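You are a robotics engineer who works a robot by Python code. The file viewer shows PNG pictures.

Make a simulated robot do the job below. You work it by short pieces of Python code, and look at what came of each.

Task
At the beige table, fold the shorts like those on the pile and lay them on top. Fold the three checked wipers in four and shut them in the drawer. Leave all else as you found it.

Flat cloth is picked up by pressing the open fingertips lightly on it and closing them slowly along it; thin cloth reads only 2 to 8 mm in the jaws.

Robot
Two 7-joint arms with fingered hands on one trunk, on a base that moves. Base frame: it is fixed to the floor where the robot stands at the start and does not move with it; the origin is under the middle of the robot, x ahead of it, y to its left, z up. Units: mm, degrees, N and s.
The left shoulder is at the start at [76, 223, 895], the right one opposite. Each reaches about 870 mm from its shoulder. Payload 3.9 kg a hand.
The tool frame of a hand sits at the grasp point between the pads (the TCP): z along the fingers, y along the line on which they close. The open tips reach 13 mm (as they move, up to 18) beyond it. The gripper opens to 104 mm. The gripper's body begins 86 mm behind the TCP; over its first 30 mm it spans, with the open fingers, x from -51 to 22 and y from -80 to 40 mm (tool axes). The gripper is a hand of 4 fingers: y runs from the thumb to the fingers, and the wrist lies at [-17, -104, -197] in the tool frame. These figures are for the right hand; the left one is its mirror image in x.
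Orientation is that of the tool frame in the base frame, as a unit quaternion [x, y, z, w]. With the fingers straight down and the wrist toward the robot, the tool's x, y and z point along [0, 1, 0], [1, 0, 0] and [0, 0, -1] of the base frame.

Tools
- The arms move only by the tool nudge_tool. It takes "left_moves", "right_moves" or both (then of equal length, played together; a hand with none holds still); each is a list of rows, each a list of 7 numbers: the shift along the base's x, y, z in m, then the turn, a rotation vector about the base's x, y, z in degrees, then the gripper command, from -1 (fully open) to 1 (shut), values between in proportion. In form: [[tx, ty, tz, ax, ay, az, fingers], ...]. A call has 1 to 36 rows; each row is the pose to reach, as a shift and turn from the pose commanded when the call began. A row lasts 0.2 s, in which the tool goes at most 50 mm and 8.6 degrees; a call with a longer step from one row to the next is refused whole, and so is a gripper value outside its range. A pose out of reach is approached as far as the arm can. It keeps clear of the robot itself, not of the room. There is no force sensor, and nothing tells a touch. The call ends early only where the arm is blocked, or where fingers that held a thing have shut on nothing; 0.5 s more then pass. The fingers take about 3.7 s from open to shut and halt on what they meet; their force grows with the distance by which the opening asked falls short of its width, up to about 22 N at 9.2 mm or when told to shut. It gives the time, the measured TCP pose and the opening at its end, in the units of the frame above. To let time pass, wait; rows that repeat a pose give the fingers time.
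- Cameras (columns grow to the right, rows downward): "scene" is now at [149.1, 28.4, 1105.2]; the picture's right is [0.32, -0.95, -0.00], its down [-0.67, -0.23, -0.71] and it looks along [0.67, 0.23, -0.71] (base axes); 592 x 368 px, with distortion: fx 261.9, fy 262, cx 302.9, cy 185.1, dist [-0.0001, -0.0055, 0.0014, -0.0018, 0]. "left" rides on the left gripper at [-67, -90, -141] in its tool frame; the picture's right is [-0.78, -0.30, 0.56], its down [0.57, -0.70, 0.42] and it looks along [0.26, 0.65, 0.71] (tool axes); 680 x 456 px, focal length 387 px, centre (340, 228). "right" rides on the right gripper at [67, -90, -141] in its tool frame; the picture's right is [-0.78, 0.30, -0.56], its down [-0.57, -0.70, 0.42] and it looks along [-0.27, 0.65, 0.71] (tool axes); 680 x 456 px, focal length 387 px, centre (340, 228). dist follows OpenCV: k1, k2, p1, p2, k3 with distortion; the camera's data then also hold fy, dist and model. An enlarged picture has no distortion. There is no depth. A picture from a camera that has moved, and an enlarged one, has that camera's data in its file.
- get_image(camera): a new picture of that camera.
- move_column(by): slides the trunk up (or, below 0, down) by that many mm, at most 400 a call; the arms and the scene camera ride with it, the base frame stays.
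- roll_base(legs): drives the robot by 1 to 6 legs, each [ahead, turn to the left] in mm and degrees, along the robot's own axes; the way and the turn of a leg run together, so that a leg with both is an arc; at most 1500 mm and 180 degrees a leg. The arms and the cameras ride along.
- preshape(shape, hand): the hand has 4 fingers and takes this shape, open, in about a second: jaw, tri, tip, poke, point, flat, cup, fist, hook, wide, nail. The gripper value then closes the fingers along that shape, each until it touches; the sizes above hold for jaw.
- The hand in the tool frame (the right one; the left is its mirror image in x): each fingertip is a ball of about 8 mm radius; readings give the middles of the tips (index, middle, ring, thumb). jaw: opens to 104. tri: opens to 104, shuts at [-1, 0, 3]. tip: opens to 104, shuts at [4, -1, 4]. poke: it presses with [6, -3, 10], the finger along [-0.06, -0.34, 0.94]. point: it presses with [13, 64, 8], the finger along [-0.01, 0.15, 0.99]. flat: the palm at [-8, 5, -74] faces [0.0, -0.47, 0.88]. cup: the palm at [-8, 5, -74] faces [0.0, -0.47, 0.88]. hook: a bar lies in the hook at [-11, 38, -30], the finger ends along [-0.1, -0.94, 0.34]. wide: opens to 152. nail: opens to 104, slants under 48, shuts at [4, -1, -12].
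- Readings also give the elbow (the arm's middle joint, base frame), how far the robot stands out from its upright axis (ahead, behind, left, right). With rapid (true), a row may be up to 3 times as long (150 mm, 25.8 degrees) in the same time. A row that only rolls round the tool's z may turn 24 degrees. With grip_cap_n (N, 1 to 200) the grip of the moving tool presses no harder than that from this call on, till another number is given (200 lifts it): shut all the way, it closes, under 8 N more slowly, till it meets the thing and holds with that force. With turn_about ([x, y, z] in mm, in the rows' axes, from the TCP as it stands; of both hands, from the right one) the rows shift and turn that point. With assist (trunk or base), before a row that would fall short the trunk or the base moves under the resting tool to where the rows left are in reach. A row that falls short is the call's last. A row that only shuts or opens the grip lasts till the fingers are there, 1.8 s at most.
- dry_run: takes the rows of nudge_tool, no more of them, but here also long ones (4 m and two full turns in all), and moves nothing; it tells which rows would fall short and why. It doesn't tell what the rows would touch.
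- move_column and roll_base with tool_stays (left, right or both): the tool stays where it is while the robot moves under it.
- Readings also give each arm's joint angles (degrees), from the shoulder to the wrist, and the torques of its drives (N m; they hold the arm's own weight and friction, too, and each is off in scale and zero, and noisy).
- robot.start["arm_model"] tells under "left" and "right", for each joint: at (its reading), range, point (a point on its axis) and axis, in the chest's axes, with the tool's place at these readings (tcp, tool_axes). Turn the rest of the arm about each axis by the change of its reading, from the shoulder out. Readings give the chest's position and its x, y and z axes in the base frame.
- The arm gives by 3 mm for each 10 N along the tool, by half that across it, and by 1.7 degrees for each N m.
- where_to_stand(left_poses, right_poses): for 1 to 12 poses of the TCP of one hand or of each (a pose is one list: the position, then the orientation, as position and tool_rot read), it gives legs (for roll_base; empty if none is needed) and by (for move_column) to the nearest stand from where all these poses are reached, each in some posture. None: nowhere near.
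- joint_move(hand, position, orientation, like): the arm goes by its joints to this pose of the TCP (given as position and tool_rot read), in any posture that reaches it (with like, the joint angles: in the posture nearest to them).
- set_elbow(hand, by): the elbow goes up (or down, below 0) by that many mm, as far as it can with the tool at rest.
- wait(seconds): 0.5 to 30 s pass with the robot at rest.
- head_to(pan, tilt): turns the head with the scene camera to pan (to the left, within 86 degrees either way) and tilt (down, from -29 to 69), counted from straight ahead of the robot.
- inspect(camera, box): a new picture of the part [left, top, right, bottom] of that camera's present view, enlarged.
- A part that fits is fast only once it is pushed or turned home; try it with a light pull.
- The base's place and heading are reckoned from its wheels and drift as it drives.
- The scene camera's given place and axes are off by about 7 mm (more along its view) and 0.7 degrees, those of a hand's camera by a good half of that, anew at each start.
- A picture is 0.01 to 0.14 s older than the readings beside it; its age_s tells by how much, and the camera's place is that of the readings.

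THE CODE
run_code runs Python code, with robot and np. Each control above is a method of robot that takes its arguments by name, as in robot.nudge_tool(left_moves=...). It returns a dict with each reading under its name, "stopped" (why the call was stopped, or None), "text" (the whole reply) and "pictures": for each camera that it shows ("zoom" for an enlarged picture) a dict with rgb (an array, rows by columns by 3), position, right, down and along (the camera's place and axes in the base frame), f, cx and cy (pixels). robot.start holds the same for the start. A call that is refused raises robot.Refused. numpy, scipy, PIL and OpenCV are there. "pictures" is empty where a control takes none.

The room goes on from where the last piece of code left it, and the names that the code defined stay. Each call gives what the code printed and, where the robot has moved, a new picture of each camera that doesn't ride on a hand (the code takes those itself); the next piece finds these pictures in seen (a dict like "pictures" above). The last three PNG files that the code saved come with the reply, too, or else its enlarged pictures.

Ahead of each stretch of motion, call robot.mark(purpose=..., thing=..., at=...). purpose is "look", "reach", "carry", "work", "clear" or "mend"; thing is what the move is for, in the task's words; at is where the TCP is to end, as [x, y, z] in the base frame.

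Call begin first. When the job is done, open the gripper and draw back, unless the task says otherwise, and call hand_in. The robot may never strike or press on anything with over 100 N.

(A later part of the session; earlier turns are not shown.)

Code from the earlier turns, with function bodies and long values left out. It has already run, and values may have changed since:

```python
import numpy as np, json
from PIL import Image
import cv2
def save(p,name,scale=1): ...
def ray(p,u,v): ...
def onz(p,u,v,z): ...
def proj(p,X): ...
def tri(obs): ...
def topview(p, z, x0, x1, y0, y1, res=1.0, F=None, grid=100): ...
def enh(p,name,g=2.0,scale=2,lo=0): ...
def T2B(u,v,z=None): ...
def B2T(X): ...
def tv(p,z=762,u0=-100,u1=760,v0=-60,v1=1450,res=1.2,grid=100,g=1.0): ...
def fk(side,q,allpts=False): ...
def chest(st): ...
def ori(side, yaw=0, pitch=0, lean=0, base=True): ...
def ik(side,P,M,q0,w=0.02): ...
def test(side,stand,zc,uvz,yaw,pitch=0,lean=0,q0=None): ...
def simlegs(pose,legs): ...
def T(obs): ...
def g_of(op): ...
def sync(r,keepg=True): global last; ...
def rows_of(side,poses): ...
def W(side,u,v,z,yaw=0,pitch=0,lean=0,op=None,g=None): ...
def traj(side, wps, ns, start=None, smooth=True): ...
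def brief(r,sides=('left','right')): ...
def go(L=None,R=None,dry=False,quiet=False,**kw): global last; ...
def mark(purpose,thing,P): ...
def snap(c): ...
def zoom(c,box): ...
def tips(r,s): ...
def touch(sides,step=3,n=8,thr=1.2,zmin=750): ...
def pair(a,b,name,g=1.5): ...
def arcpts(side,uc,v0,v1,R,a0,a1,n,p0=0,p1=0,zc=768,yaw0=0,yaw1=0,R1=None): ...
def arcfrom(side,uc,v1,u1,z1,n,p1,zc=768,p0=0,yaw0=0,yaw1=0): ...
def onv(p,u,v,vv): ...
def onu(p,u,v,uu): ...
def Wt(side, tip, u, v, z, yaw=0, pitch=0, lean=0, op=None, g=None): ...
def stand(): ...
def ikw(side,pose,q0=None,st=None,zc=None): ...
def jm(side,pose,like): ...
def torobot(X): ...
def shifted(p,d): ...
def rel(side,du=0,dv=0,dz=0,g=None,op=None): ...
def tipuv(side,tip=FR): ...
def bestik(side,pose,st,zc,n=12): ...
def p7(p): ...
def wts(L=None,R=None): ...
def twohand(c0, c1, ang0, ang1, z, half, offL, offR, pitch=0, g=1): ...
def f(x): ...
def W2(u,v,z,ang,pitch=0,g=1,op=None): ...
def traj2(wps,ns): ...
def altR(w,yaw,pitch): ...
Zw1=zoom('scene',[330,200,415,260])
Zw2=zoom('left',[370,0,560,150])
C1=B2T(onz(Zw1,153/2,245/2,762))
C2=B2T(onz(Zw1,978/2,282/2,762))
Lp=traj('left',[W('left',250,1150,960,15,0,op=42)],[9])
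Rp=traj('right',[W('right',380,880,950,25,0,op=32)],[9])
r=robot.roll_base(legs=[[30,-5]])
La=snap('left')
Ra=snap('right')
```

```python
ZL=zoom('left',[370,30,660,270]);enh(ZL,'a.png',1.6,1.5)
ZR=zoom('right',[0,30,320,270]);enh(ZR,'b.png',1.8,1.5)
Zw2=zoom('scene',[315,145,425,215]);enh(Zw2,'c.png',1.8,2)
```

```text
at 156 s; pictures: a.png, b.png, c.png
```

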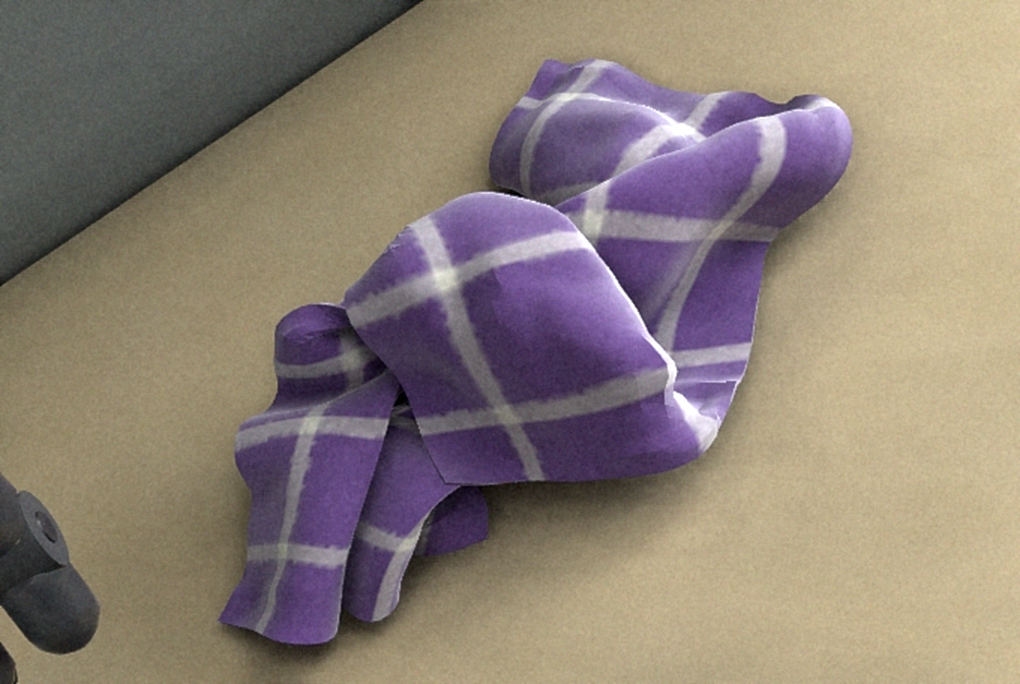

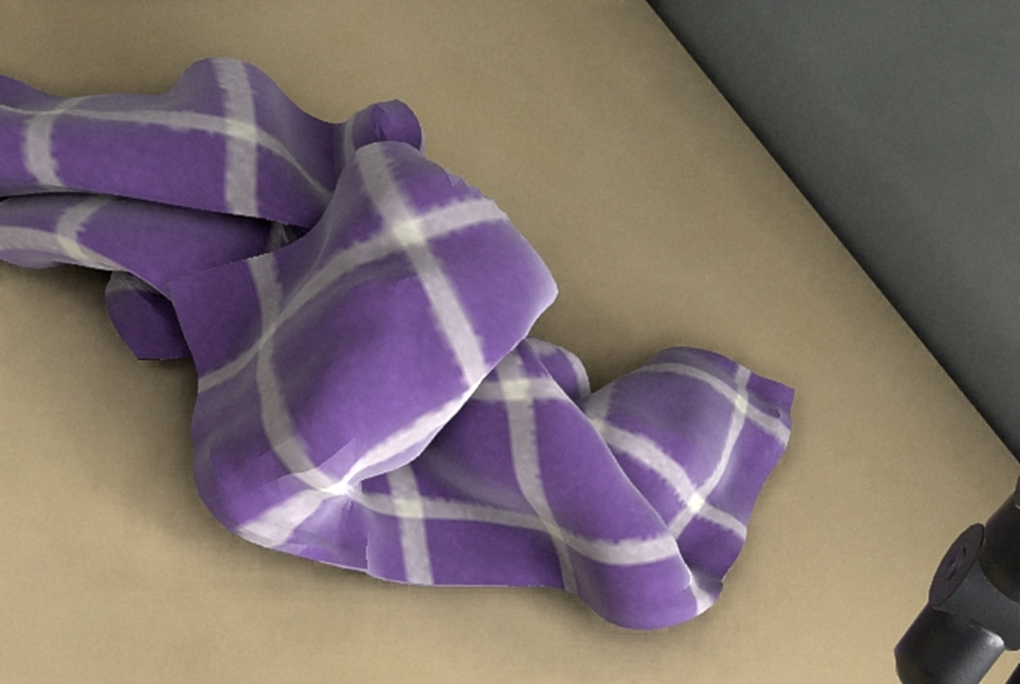

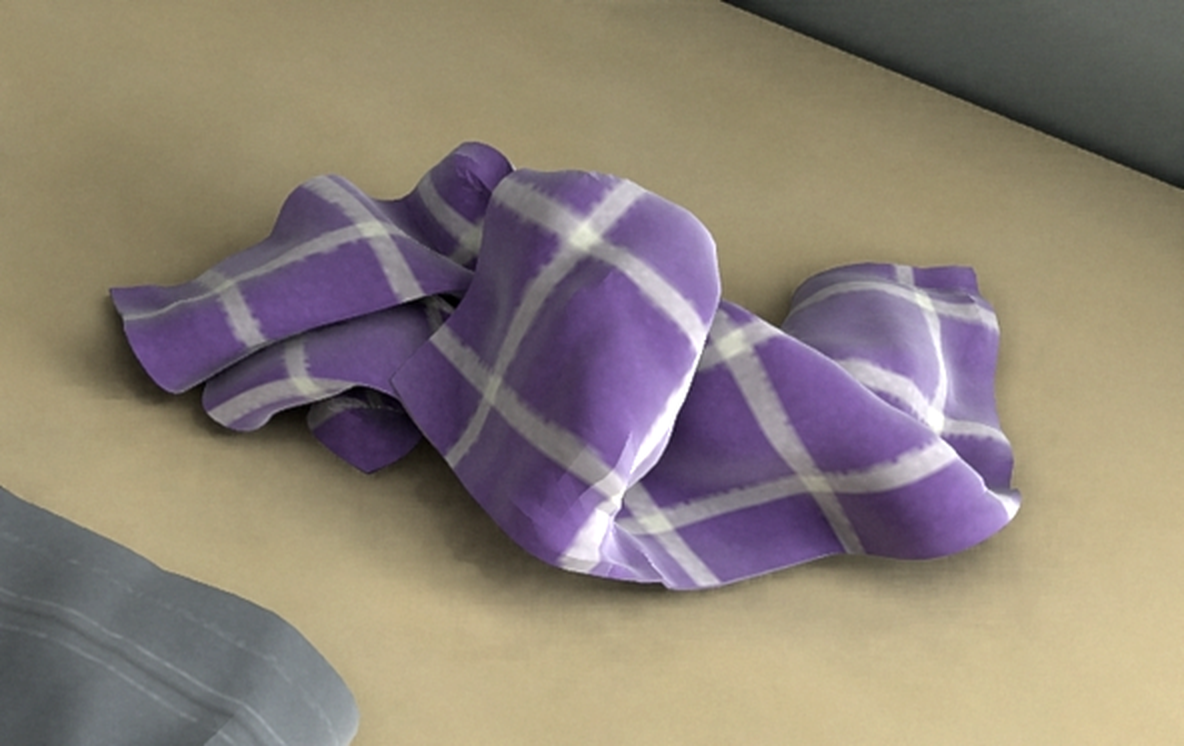

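```python
F=dict(C1=((220,620),None,(110,290)),C2=((547,59),(795,388),(973,267)),C3=((445,485),(168,285),(390,376)),C4=((487,537),(137,358),(367,474)),
 x3=((505,412),(270,335),(492,388)),x3b=((443,278),(405,232),(583,240)),x2=((565,97),(741,400),(920,295)),x2b=((685,132),(695,503),(935,420)),
 x1=((285,552),(45,115),(222,282)),x1b=((312,425),(240,130),(375,228)),m1=((722,228),(545,522),(820,487)),m2=((592,228),(515,388),(733,343)))
PT={}
for k,(a,b,c) in F.items():
    o=[(ZL,*a,1.5)]+([(ZR,*b,1.5)] if b else [])+[(Zw2,*c,2)]
    PT[k],res=T(o);print(k,PT[k],res, T(o[:2])[0] if b else '')
for a,b in [('x3','x3b'),('x2','x2b'),('x1','x1b'),('m1','m2'),('C3','x3'),('C2','x2'),('C1','x1')]: print(a,b,np.linalg.norm(PT[a]-PT[b]))
for z in [755,765,775]: print(z,B2T(onz(ZL,220/1.5,620/1.5,z)),B2T(onz(ZR,795/1.5,388/1.5,z)))
```

```text
C1 [ 441.13 1155.71  771.09] [5.2 5.2] 
C2 [606.72 961.37 773.77] [0.9 0.6 1.3] [605.41 961.53 775.86]
C3 [ 434.41 1061.57  796.05] [3.  2.  2.3] [ 434.07 1059.98  798.06]
C4 [ 426.49 1059.3   767.34] [4.6 1.4 3.4] [ 425.08 1056.76  773.84]
x3 [ 445.33 1036.46  799.93] [3.6 1.5 2.5] [ 444.56 1035.04  803.4 ]
x3b [ 476.41 1033.54  833.99] [2.5 1.  1.5] [ 475.88 1032.98  835.88]
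x2 [576.22 966.1  780.34] [1.  0.4 0.8] [576.16 965.89 780.95]
x2b [536.74 943.   773.79] [1.7 0.9 0.8] [535.86 943.16 775.44]
x1 [ 437.04 1117.01  797.59] [4.  1.9 4. ] [ 435.89 1113.14  801.69]
x1b [ 469.78 1090.19  811.31] [2.3 0.6 2.3] [ 469.05 1088.33  813.75]
m1 [480.77 956.51 786.18] [3.  2.5 3.1] [477.6  957.63 792.62]
m2 [484.52 989.72 814.12] [1.1 0.8 0.4] [484.24 989.82 814.63]
x3 x3b 46.196290143443946
x2 x2b 46.205242420276505
x1 x1b 44.48949239987946
m1 m2 43.5640614810296
C3 x3 27.651861356127764
C2 x2 31.552363824347353
C1 x1 47.07851712303442
755 [ 455.36 1157.41  755.  ] [624.72 967.08 755.  ]
765 [ 448.95 1154.11  765.  ] [615.32 964.37 765.  ]
775 [ 442.54 1150.81  775.  ] [605.93 961.66 775.  ]
at 156 s; pictures: none, as the robot has not moved
```

```python
Lp=traj('left',[W('left',420,1132,885,10,0,op=42),W('left',441,1133,822,10,0,op=42)],[5,3]);Rp=traj('right',[W('right',560,945,875,12,0,op=32),W('right',594,965,810,8,0,op=32)],[5,3])
d=go(Lp,Rp,dry=True)
if 'every row' in d['text']:
    r=go(Lp,Rp)
    La=snap('left');Ra=snap('right')
    def drawpts(p,Xs,col=(255,0,0)):
        im=np.ascontiguousarray(p['rgb']).copy()
        for q in proj(p,Xs): cv2.circle(im,(int(round(q[0])),int(round(q[1]))),3,col,-1)
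        return dict(p,rgb=im)
    def foot(s,z):
        t=tips(last,s).copy();t[:,2]=z;return t
    pair(drawpts(La,foot('left',770)),drawpts(Ra,foot('right',770)),'b.png')
    Za=zoom('scene',[300,130,440,220]);enh(Za,'a.png',1.8,2)
```

```text
every row is in reach
left fingertips at the last pose, as now bent (base frame): [[1289.0, 916.0, 818.0], [1291.0, 936.0, 818.0], [1292.0, 957.0, 822.0], [1231.0, 929.0, 819.0]]
right fingertips at the last pose, as now bent (base frame): [[1394.0, 735.0, 806.0], [1393.0, 715.0, 806.0], [1391.0, 694.0, 809.0], [1345.0, 730.0, 807.0]]
t 158.4 stopped None
left uvz [ 440.87 1132.74  821.9 ] err [-0.19 -0.22 -0.1 ] aerr [-0.08  0.08  0.21] op 43.8
   tips [[-9.3, 29.2, 4.2], [11.0, 30.3, 4.0], [31.5, 28.9, 0.1], [0.2, -30.1, 3.6]] 
   q [63.3, 8.4, -44.4, 49.5, 36.4, -57.3, 22.0] tq [18.47, 1.73, 4.63, 5.51, -0.95, 0.53, -0.04] elb [ -14.28 1096.82 1011.  ]
right uvz [594.48 964.95 810.1 ] err [ 0.45 -0.16  0.1 ] aerr [-0.08 -0.08  0.11] op 31.7
   tips [[8.7, 23.3, 4.1], [-10.4, 23.7, 4.2], [-32.9, 23.6, 1.5], [-0.3, -25.4, 3.0]] 
   q [61.5, 35.0, -60.1, 54.2, 38.1, -61.3, 64.9] tq [22.12, 8.05, 6.65, 1.67, -1.25, 0.44, -0.28] elb [ 261.28  672.   1036.  ]
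base [-199.99  746.06] 33.6 chest z 1123.0
at 158 s; pictures: scene, b.png, a.png
```

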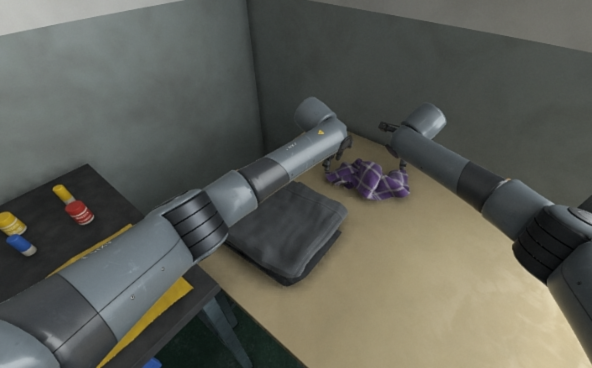

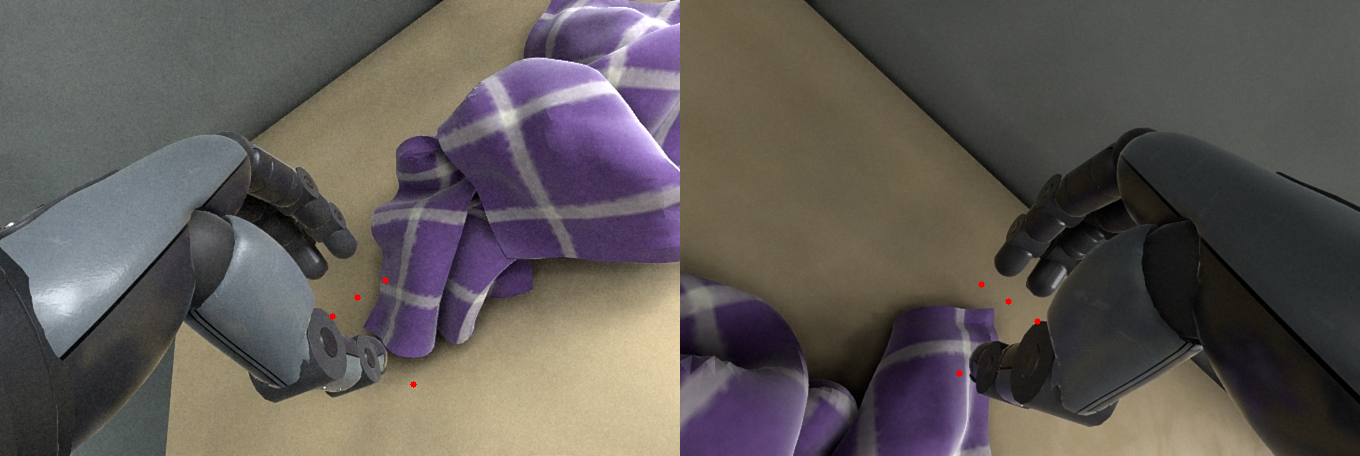

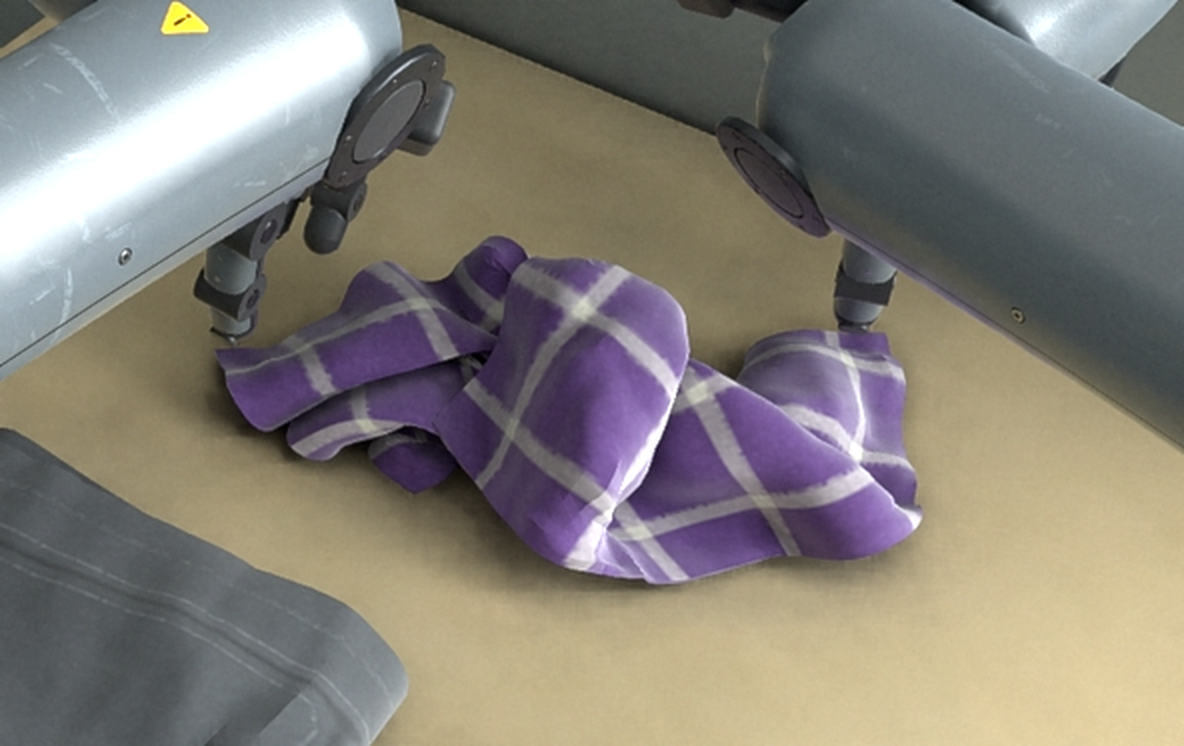

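```python
print('C1',T([(ZL,220,620,1.5),(La,363,328,1)]),'x1',T([(ZL,285,552,1.5),(La,400,291,1)]),'stripe end',T([(ZL,260,632,1.5),(La,387,341,1)]),'fold',T([(ZL,330,640,1.5),(La,430,354,1)]))
print('C2',T([(ZR,795,388,1.5),(Ra,314,309,1)]),'x2',T([(ZR,741,400,1.5),(Ra,283,344,1)]))
print([B2T(t) for t in tips(last,'left')]);print([B2T(t) for t in tips(last,'right')])
Z1=zoom('left',[300,200,520,400]);enh(Z1,'a.png',1.6,1.3)
```

```text
C1 (array([ 455.82, 1157.59,  754.  ]), array([0.2, 0.2])) x1 (array([ 462.99, 1122.74,  765.59]), array([0.1, 0.1])) stripe end (array([ 442.24, 1143.26,  755.59]), array([0.6, 0.6])) fold (array([ 426.47, 1119.65,  756.97]), array([0.5, 0.5]))
C2 (array([608.99, 962.75, 771.29]), array([0.3, 0.3])) x2 (array([580.92, 967.89, 773.73]), array([0.6, 0.6]))
[array([ 471.25, 1128.76,  817.67]), array([ 468.73, 1148.93,  817.84]), array([ 463.72, 1168.87,  821.71]), array([ 411.2 , 1127.59,  818.34])]
[array([616.32, 976.84, 806.02]), array([619.41, 957.99, 805.95]), array([622.48, 935.7 , 808.68]), array([569.38, 961.07, 807.06])]
at 158 s; pictures: a.png
```

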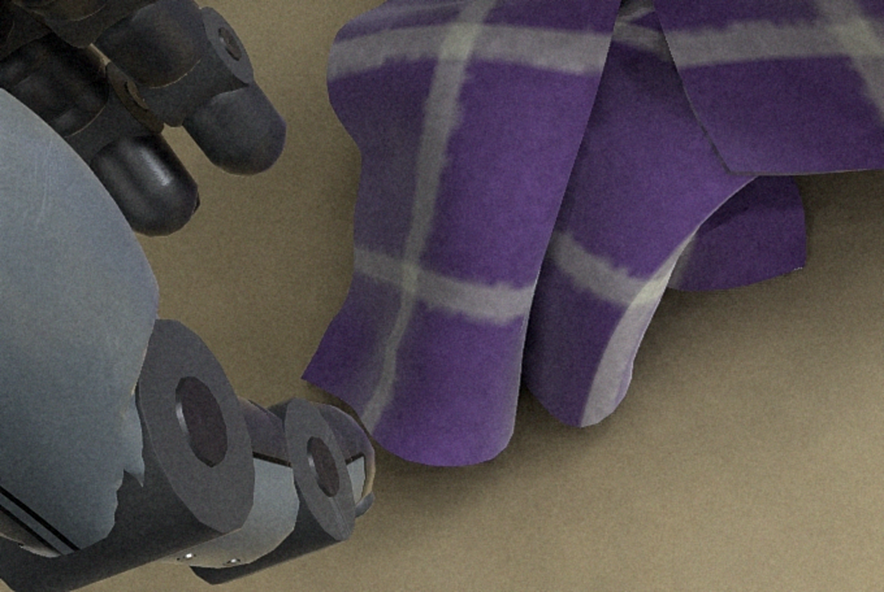

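```python
Lp=traj('left',[W('left',452,1134,795,4,0,op=42),W('left',453,1134,770,3,0,op=42)],[2,2]);Rp=traj('right',[W('right',599,966,790,8,0,op=32),W('right',599,966,768,8,0,op=32)],[2,2])
r=go(Lp,Rp)
r=touch(['left','right'],step=3,n=4,thr=1.0,zmin=757)
La=snap('left');Ra=snap('right');pair(La,Ra,'b.png')
```

```text
t 159.6 stopped None
left uvz [ 453.34 1134.34  769.6 ] err [ 0.41  0.25 -0.4 ] aerr [-0.07  0.09  0.15] op 43.8
   tips [[-9.3, 29.2, 4.2], [11.0, 30.3, 4.0], [31.5, 28.9, 0.1], [0.2, -30.1, 3.6]] 
   q [72.2, -1.3, -47.1, 20.6, 53.1, -43.0, 1.3] tq [18.1, 2.62, 1.87, 4.45, -0.75, 0.53, -0.04] elb [  19.37 1047.49 1044.  ]
right uvz [599.6  966.71 767.9 ] err [ 0.76  0.55 -0.1 ] aerr [-0.08 -0.08  0.11] op 31.7
   tips [[8.7, 23.3, 4.1], [-10.4, 23.7, 4.2], [-32.9, 23.6, 1.5], [-0.3, -25.4, 3.0]] 
   q [61.1, 29.7, -61.7, 44.3, 37.5, -55.0, 63.9] tq [22.0, 8.08, 5.61, 1.41, -1.27, 0.41, -0.25] elb [ 249.57  693.85 1021.9 ]
base [-199.99  746.06] 33.6 chest z 1122.6
left cmd 767.0 e 0.3 tq [18.49, 1.93, 2.24, 3.63] tipz [4.2, 4.0, 0.1, 3.6] op 43.8
right cmd 765.0 e 1.6 tq [20.02, 7.5, 5.17, 1.6] tipz [4.1, 4.2, 1.5, 3.1] op 32.1
left cmd 764.0 e 2.9 tq [17.08, 1.66, 1.72, 3.0] tipz [4.2, 3.7, 0.1, 3.6] op 43.8
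right cmd 765.0 e 1.9 tq [20.67, 7.64, 5.5, 1.48] tipz [4.1, 4.2, 1.5, 2.8] op 33.1
at 161 s; pictures: scene, b.png
```

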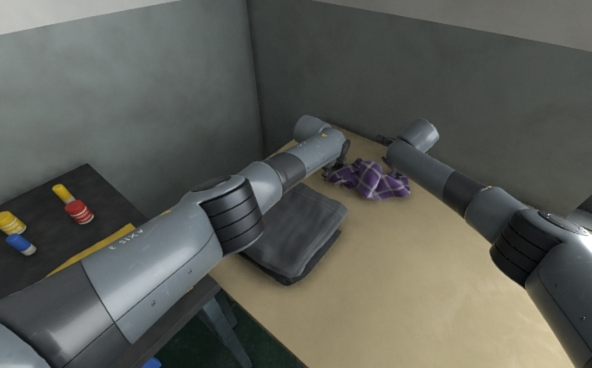

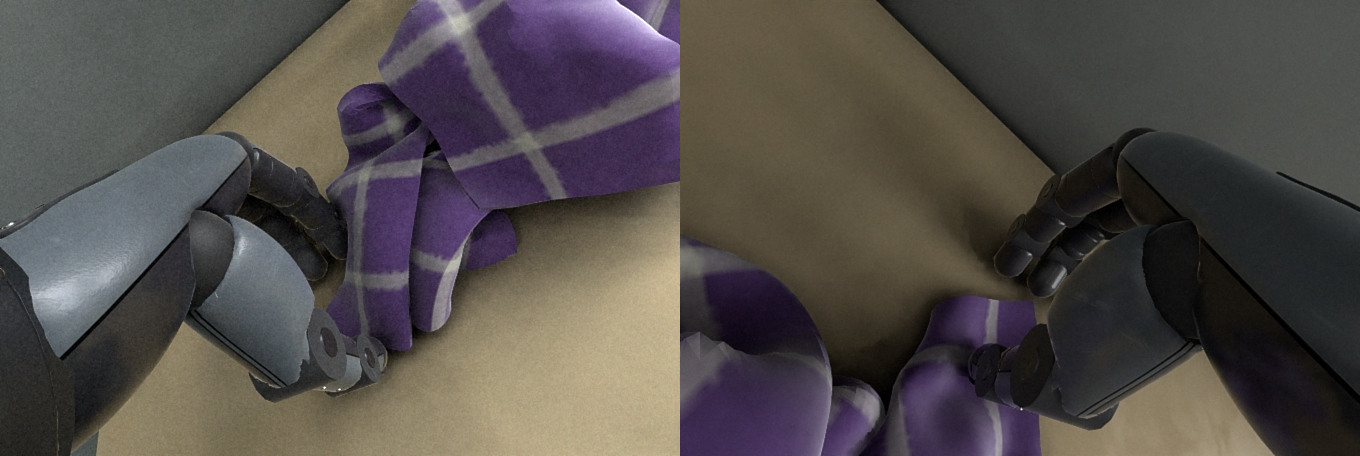

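```python
mark("work","spread the crumpled wiper",T2B(560,950,850))
Lp=traj('left',[rel('left',-2,0,1,g=1),rel('left',-2,0,1,g=1)],[10,3],smooth=False)
Rp=traj('right',[rel('right',-13,-2,-0.5,g=1),rel('right',-13,-2,-0.5,g=1)],[10,3],smooth=False)
r=go(Lp,Rp)
Lp=traj('left',[rel('left',-8,-5,60)],[4]);Rp=traj('right',[rel('right',-15,-3,60)],[4])
r=go(Lp,Rp)
La=snap('left');Ra=snap('right');pair(La,Ra,'b.png')
Za=zoom('scene',[300,120,440,220]);enh(Za,'a.png',1.8,2)
```

```text
t 164.5 stopped None
left uvz [ 451.23 1134.14  766.6 ] err [0.26 0.08 1.6 ] aerr [-0.07  0.09  0.15] op 6.2
   tips [[-7.7, 10.9, 2.7], [11.4, 8.7, 2.9], [30.0, 5.4, 0.2], [0.6, -3.0, -0.1]] 
   q [71.1, 2.8, -56.6, 27.1, 58.6, -42.6, 6.4] tq [16.99, 2.38, 2.62, 3.01, -0.69, 0.05, -0.09] elb [  12.19 1065.09 1034.9 ]
right uvz [585.89 965.12 766.3 ] err [0.16 1.11 1.8 ] aerr [ 0.07 -0.25  0.11] op 0.0
   tips [[6.8, 5.2, 5.2], [-10.6, 3.3, 5.2], [-29.4, 0.1, 1.4], [-1.0, -3.6, 4.6]] 
   q [58.7, 32.4, -60.9, 51.4, 35.2, -57.7, 66.9] tq [19.15, 7.88, 5.76, 1.84, -1.07, 0.13, -0.24] elb [ 253.03  675.86 1015.1 ]
base [-199.99  746.06] 33.6 chest z 1120.3
t 166.6 stopped None
left uvz [ 442.95 1128.41  825.3 ] err [-0.19 -0.56  0.3 ] aerr [-0.06  0.25  0.15] op 4.6
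   tips [[-7.8, 9.8, 3.8], [11.4, 8.7, 2.9], [30.4, 5.2, 0.0], [0.6, -3.0, -0.1]] 
   q [67.7, 12.8, -53.6, 49.8, 50.8, -53.7, 16.4] tq [19.44, 2.1, 5.44, 4.09, -0.83, 0.6, -0.06] elb [ -12.24 1113.79 1030.9 ]
right uvz [571.43 960.67 824.7 ] err [ 0.34 -0.42  0.2 ] aerr [ 0.08 -0.08  0.11] op 0.0
   tips [[6.3, 6.0, 3.9], [-10.9, 4.0, 3.0], [-30.4, 3.6, 0.2], [-0.9, -5.2, 3.1]] 
   q [58.2, 39.2, -56.6, 65.8, 35.4, -67.5, 67.5] tq [20.45, 8.4, 7.77, 2.41, -1.36, 0.31, -0.25] elb [ 264.54  645.11 1028.  ]
base [-199.99  746.06] 33.6 chest z 1120.6
at 168 s; pictures: scene, b.png, a.png
```

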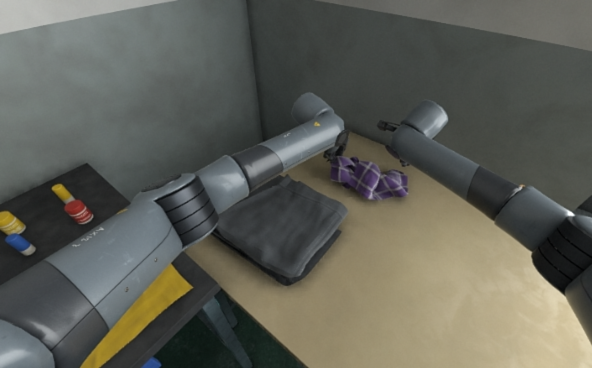

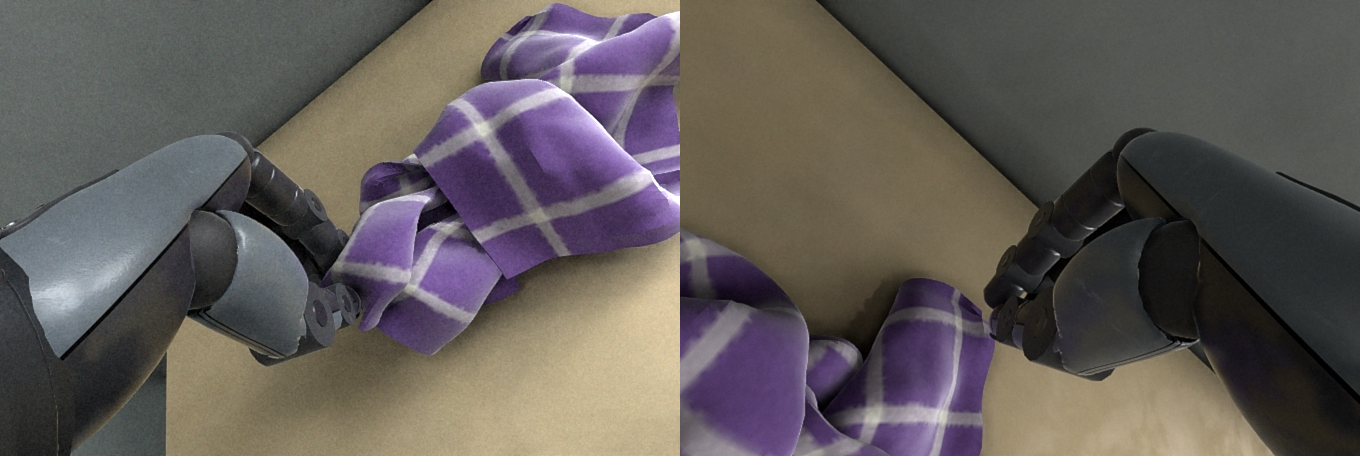

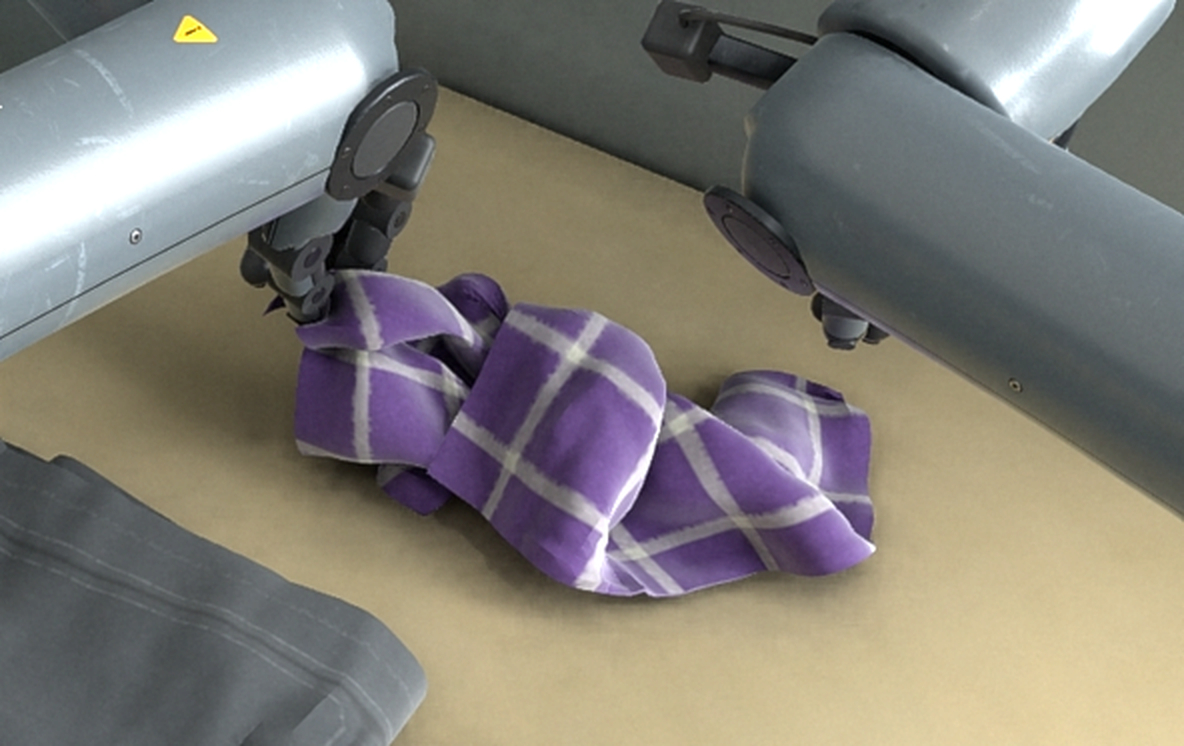

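```python
Z1=zoom('right',[170,250,380,440]);enh(Z1,'a.png',2.2,1.3)
Z2=zoom('scene',[375,160,425,205]);enh(Z2,'b.png',1.8,1.5)
Image.fromarray(np.hstack([tv(Ra,z=768,u0=480,u1=680,v0=880,v1=1060,res=0.35,grid=25,g=2.2),tv(Z2,z=768,u0=480,u1=680,v0=880,v1=1060,res=0.35,grid=25,g=1.8)])).save('t1.png')
```

```text
at 168 s; pictures: a.png, b.png, t1.png
```

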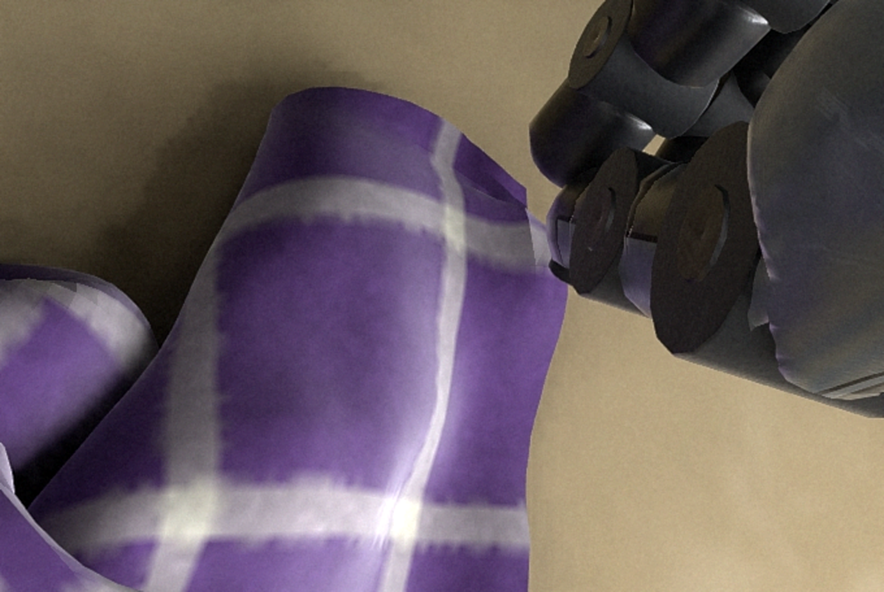

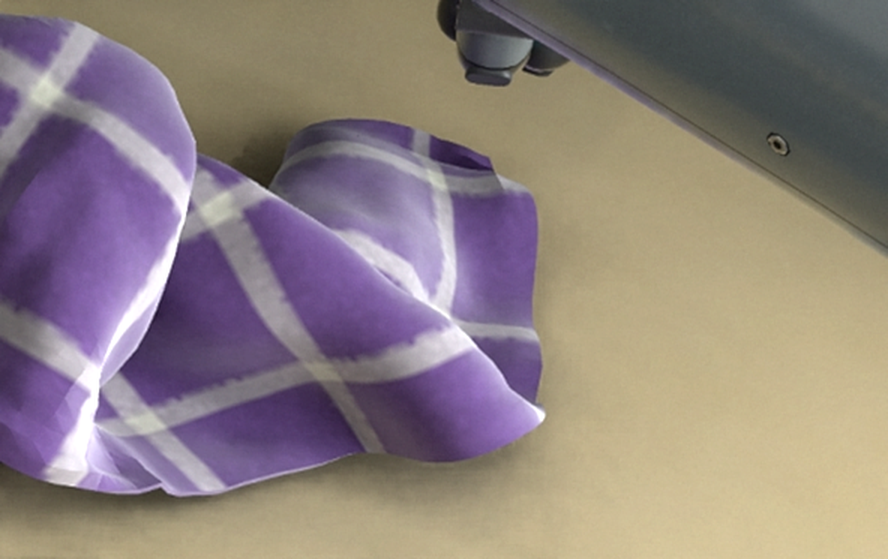

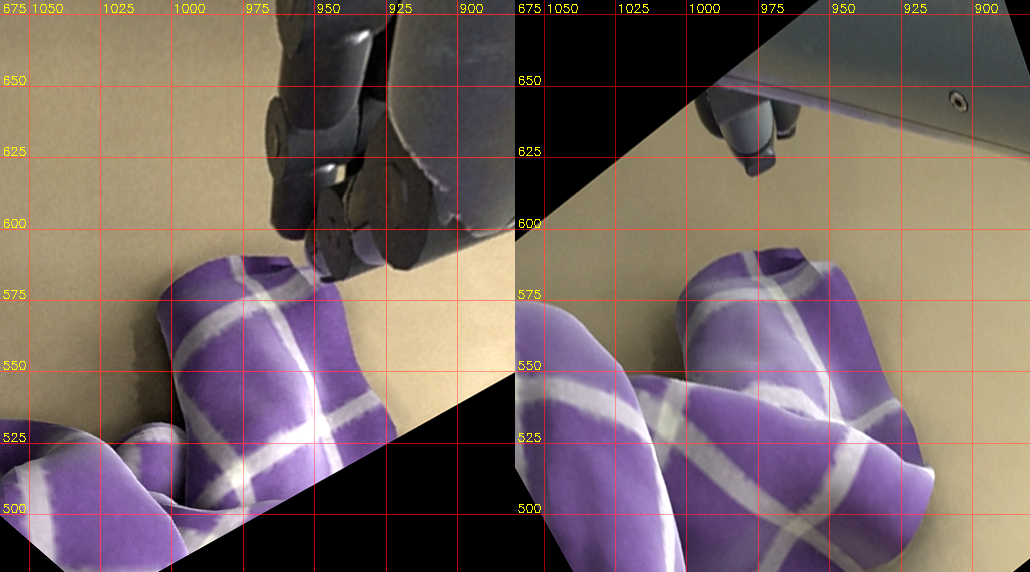

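```python
mark("mend","the crumpled wiper's far corner",T2B(574,973,765))
Rp=traj('right',[W('right',573,970,818,55,0,op=42),W('right',574,973,800,68,0,op=42),W('right',574,973,769,68,0,op=42)],[7,3,3])
d=go(None,Rp,dry=True)
if 'every row' in d['text']:
    r=go(None,Rp)
    r=touch(['right'],step=3,n=3,thr=1.0,zmin=757)
    Ra=snap('right');enh(Ra,'a.png',2,1.5)
```

```text
every row is in reach
right fingertips at the last pose, as now bent (base frame): [[1350.0, 749.0, 765.0], [1364.0, 737.0, 765.0], [1379.0, 726.0, 768.0], [1350.0, 736.0, 767.0]]
t 171.7 stopped None
right uvz [573.64 973.15 769.3 ] err [-0.31  0.23  0.3 ] aerr [ 0.22 -0.07 -0.3 ] op 39.3
   tips [[10.0, 29.0, 3.9], [-10.1, 27.5, 3.8], [-32.4, 28.9, 1.0], [0.0, -28.6, 4.0]] 
   q [61.9, 33.0, -50.2, 39.9, 82.5, -48.6, -27.2] tq [22.22, 9.08, 5.38, 3.22, -0.61, 0.63, -0.19] elb [ 260.14  680.88 1037.1 ]
base [-199.99  746.06] 33.6 chest z 1122.0
right cmd 766.0 e 0.4 tq [22.07, 8.55, 5.36, 2.72] tipz [3.9, 3.8, 1.0, 4.0] op 39.3
right cmd 763.0 e 2.9 tq [20.56, 8.05, 4.65, 2.28] tipz [3.9, 3.8, 1.0, 4.0] op 39.5
at 173 s; pictures: scene, a.png
```

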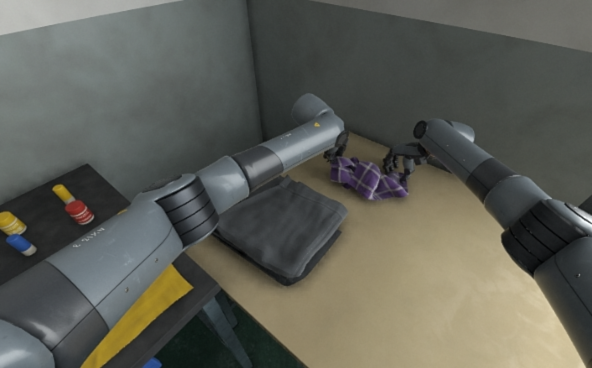

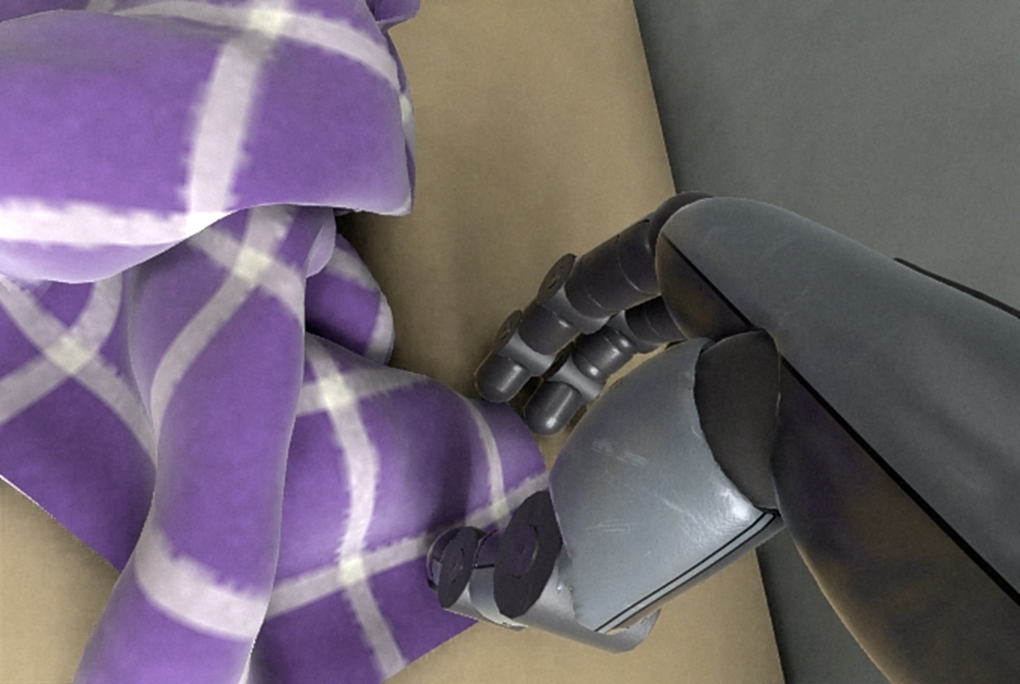

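```python
Rp=traj('right',[rel('right',-3,-8,1,g=1),rel('right',-3,-8,1,g=1)],[10,3],smooth=False)
r=go(None,Rp)
if r['right_opening']>1:
    Lp=traj('left',[W('left',440,1128,900,3,0,g=1)],[6]);Rp=traj('right',[W('right',545,955,900,50,0,g=1)],[6])
    r=go(Lp,Rp)
La=snap('left');Ra=snap('right');pair(La,Ra,'b.png')
Za=zoom('scene',[290,100,450,220]);enh(Za,'a.png',1.8,2)
```

```text
t 176.6 stopped None
right uvz [570.9  965.38 765.1 ] err [-0.    0.39  1.1 ] aerr [ 0.33 -0.11 -0.3 ] op 5.7
   tips [[7.7, 9.7, 4.2], [-11.1, 10.2, 3.9], [-29.6, 5.2, 0.5], [1.7, -5.3, 0.9]] 
   q [59.7, 35.1, -50.0, 44.1, 81.6, -48.2, -25.6] tq [20.36, 9.25, 5.51, 2.62, -0.58, 0.37, -0.26] elb [ 261.73  665.93 1032.1 ]
base [-199.99  746.06] 33.6 chest z 1122.2
t 178.4 stopped None
left uvz [ 440.2  1127.02  900.1 ] err [-0.04 -1.    0.1 ] aerr [-0.06  0.25 -0.01] op 4.6
   tips [[-7.8, 9.8, 3.8], [11.4, 8.7, 2.9], [30.4, 5.2, 0.0], [0.6, -3.0, -0.1]] 
   q [70.8, 16.7, -49.9, 57.6, 51.7, -62.3, 18.1] tq [18.79, 2.55, 6.09, 3.83, -0.91, 0.54, -0.06] elb [ -14.3  1130.68 1054.1 ]
right uvz [545.91 954.76 900.4 ] err [ 0.83 -0.45  0.4 ] aerr [ 0.15 -0.21 -0.2 ] op 5.4
   tips [[7.7, 9.7, 4.2], [-11.1, 10.2, 3.9], [-29.6, 5.2, 0.5], [1.7, -5.3, 0.9]] 
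   q [59.9, 54.3, -52.9, 79.9, 64.9, -57.3, 21.2] tq [19.63, 8.81, 9.65, 1.37, -1.0, 0.68, -0.28] elb [ 277.78  582.36 1075.1 ]
base [-199.99  746.06] 33.6 chest z 1121.8
at 179 s; pictures: scene, b.png, a.png
```

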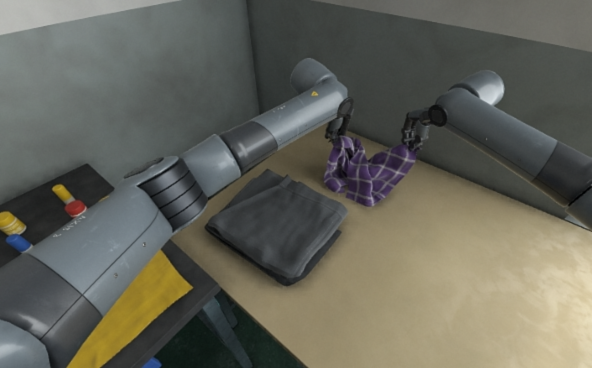

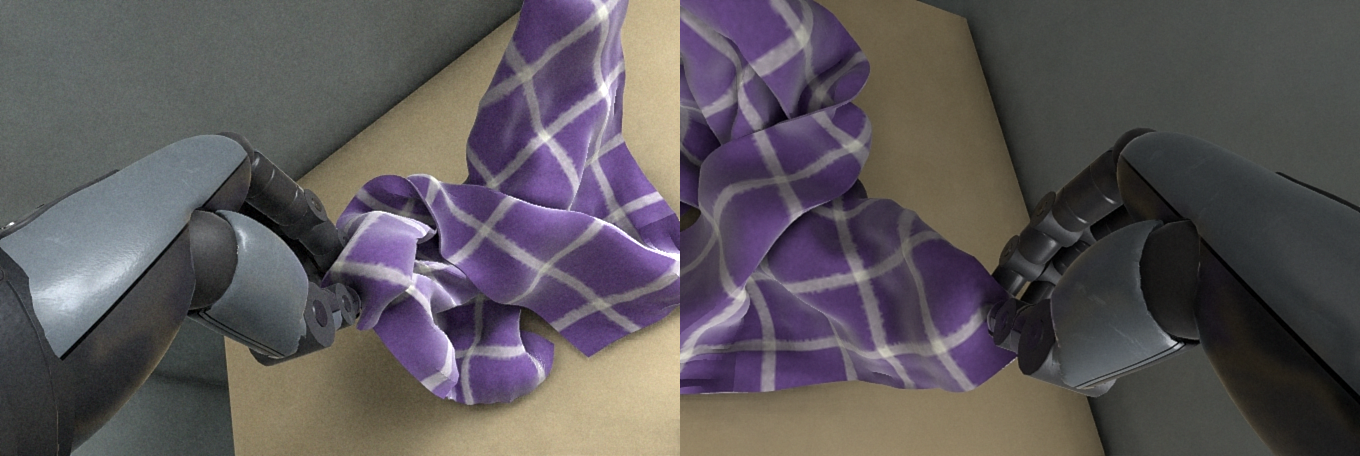

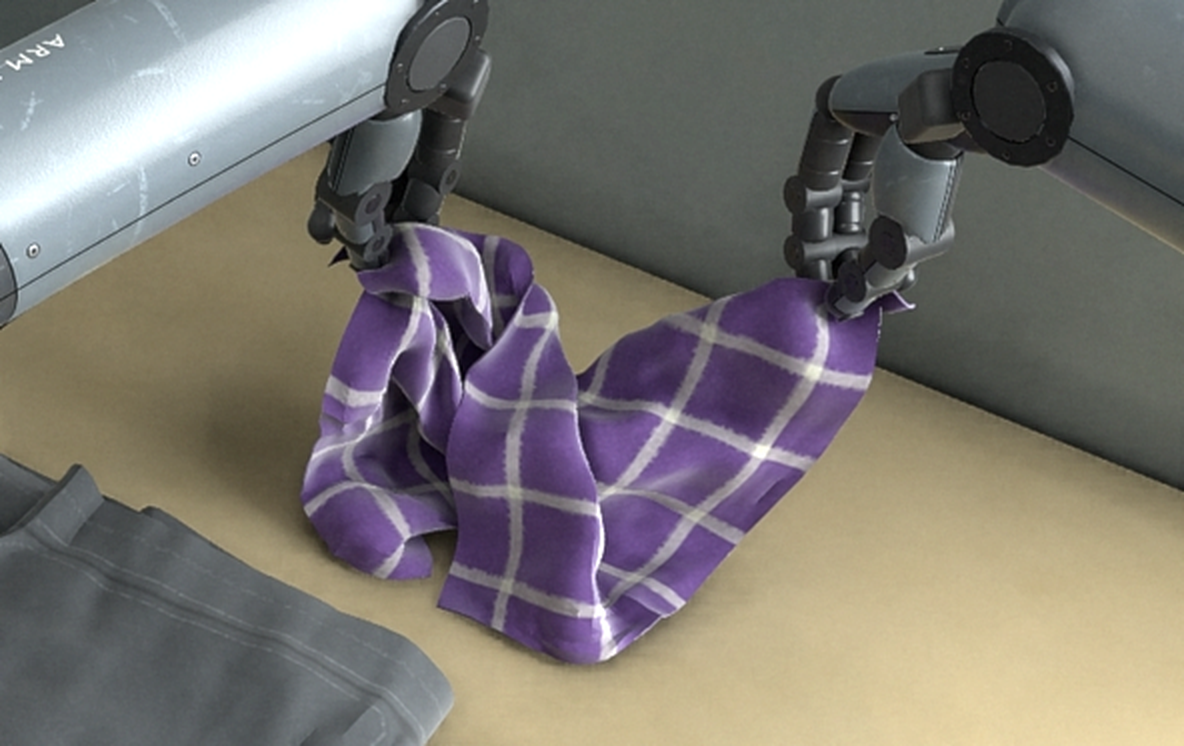

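```python
mark("work","spread the crumpled wiper",T2B(420,820,1100))
r=robot.move_column(by=200);sync(r)
Lp=traj('left',[W('left',340,1040,1100,15,0,g=1)],[7]);Rp=traj('right',[W('right',440,820,1100,30,0,g=1)],[7])
print([round(np.linalg.norm(a[0]-b[0])) for a,b in zip(Lp,Rp)])
r=go(Lp,Rp)
La=snap('left');Ra=snap('right');pair(La,Ra,'b.png')
Za=zoom('scene',[270,110,490,300]);enh(Za,'a.png',1.8,2)
```

```text
[207, 213, 218, 224, 230, 236, 242]
t 184.6 stopped None
left uvz [ 339.52 1040.1  1100.9 ] err [-0.44  0.21  0.9 ] aerr [ 0.09 -0.57  0.16] op 4.6
   tips [[-7.8, 9.8, 3.8], [11.4, 8.7, 2.9], [30.4, 5.2, 0.0], [0.6, -3.0, -0.1]] 
   q [56.2, 25.1, -52.8, 98.1, 32.5, -81.2, 51.2] tq [15.05, 1.16, 7.67, 4.09, -1.17, 0.32, -0.02] elb [ -73.88 1164.84 1195.1 ]
right uvz [ 438.55  820.51 1100.9 ] err [-1.29  0.84  0.9 ] aerr [-0.21  0.3  -0.04] op 3.6
   tips [[8.0, 9.4, 4.5], [-11.1, 10.2, 3.9], [-30.1, 3.7, 0.4], [0.7, -6.2, 0.7]] 
   q [37.0, 84.7, -44.9, 123.4, 51.7, -61.5, 61.2] tq [12.42, 10.45, 9.82, 0.41, -1.38, 0.29, -0.21] elb [ 221.51  429.79 1313.8 ]
base [-199.99  746.06] 33.6 chest z 1321.0
at 185 s; pictures: scene, b.png, a.png
```

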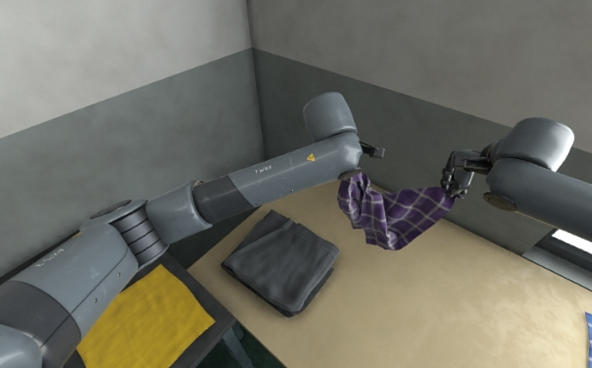

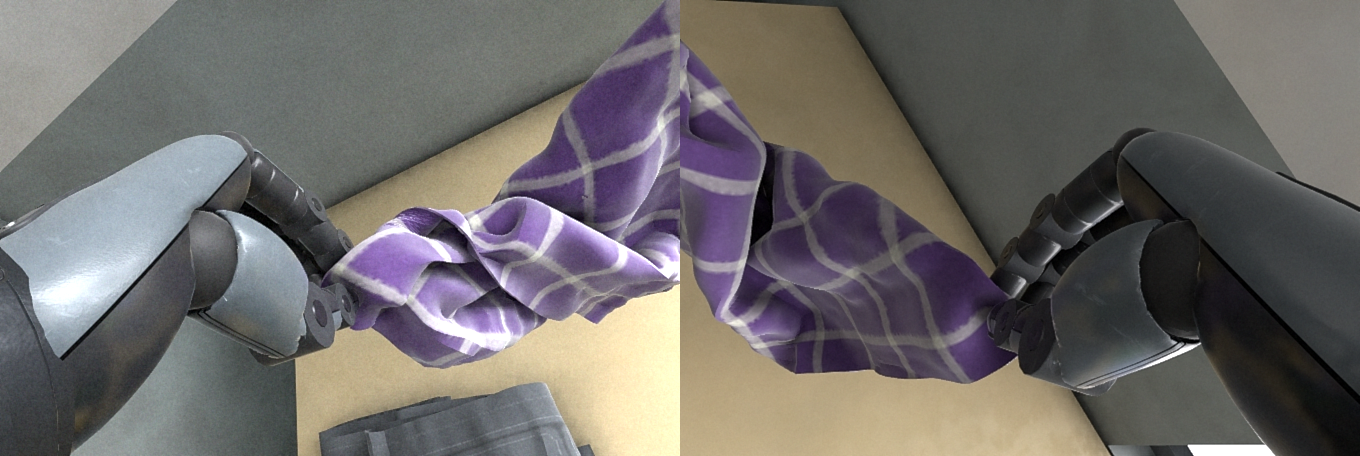

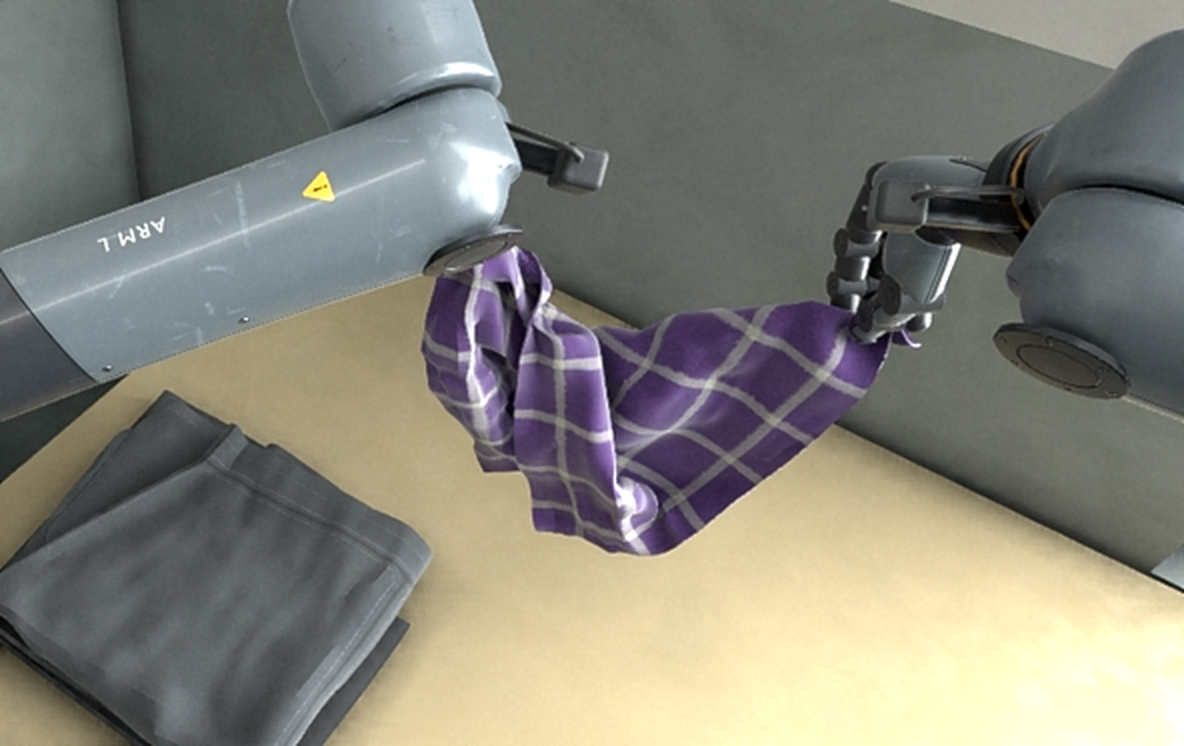

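```python
Lp=traj('left',[W('left',330,1050,1090,15,0,g=1)],[6]);Rp=traj('right',[W('right',462,768,1090,28,0,g=1)],[6])
print([round(np.linalg.norm(a[0]-b[0])) for a,b in zip(Lp,Rp)])
r=go(Lp,Rp)
La=snap('left');Ra=snap('right');pair(La,Ra,'b.png')
Za=zoom('scene',[290,130,520,310]);enh(Za,'a.png',1.8,2)
```

```text
[253, 265, 277, 288, 300, 311]
t 188.2 stopped None
left uvz [ 329.08 1050.42 1090.5 ] err [-0.79  0.63  0.5 ] aerr [ 0.09 -0.57  0.16] op 4.6
   tips [[-7.8, 9.8, 3.8], [11.4, 8.7, 2.9], [30.4, 5.2, 0.0], [0.6, -3.0, -0.1]] 
   q [53.8, 27.1, -52.6, 100.0, 31.9, -80.3, 50.8] tq [14.76, 1.37, 7.58, 4.39, -1.29, 0.39, -0.04] elb [ -87.18 1171.69 1188.  ]
right uvz [ 460.97  768.23 1090.7 ] err [-0.95  0.47  0.7 ] aerr [0.16 0.02 0.08] op 3.6
   tips [[8.0, 9.4, 4.5], [-11.1, 10.2, 3.9], [-30.1, 3.7, 0.4], [0.7, -6.2, 0.7]] 
   q [30.3, 93.1, -42.7, 122.4, 54.4, -52.4, 59.8] tq [12.05, 11.63, 9.82, -0.4, -1.24, 0.39, -0.23] elb [ 199.61  404.79 1341.1 ]
base [-199.99  746.06] 33.6 chest z 1320.8
at 188 s; pictures: scene, b.png, a.png
```

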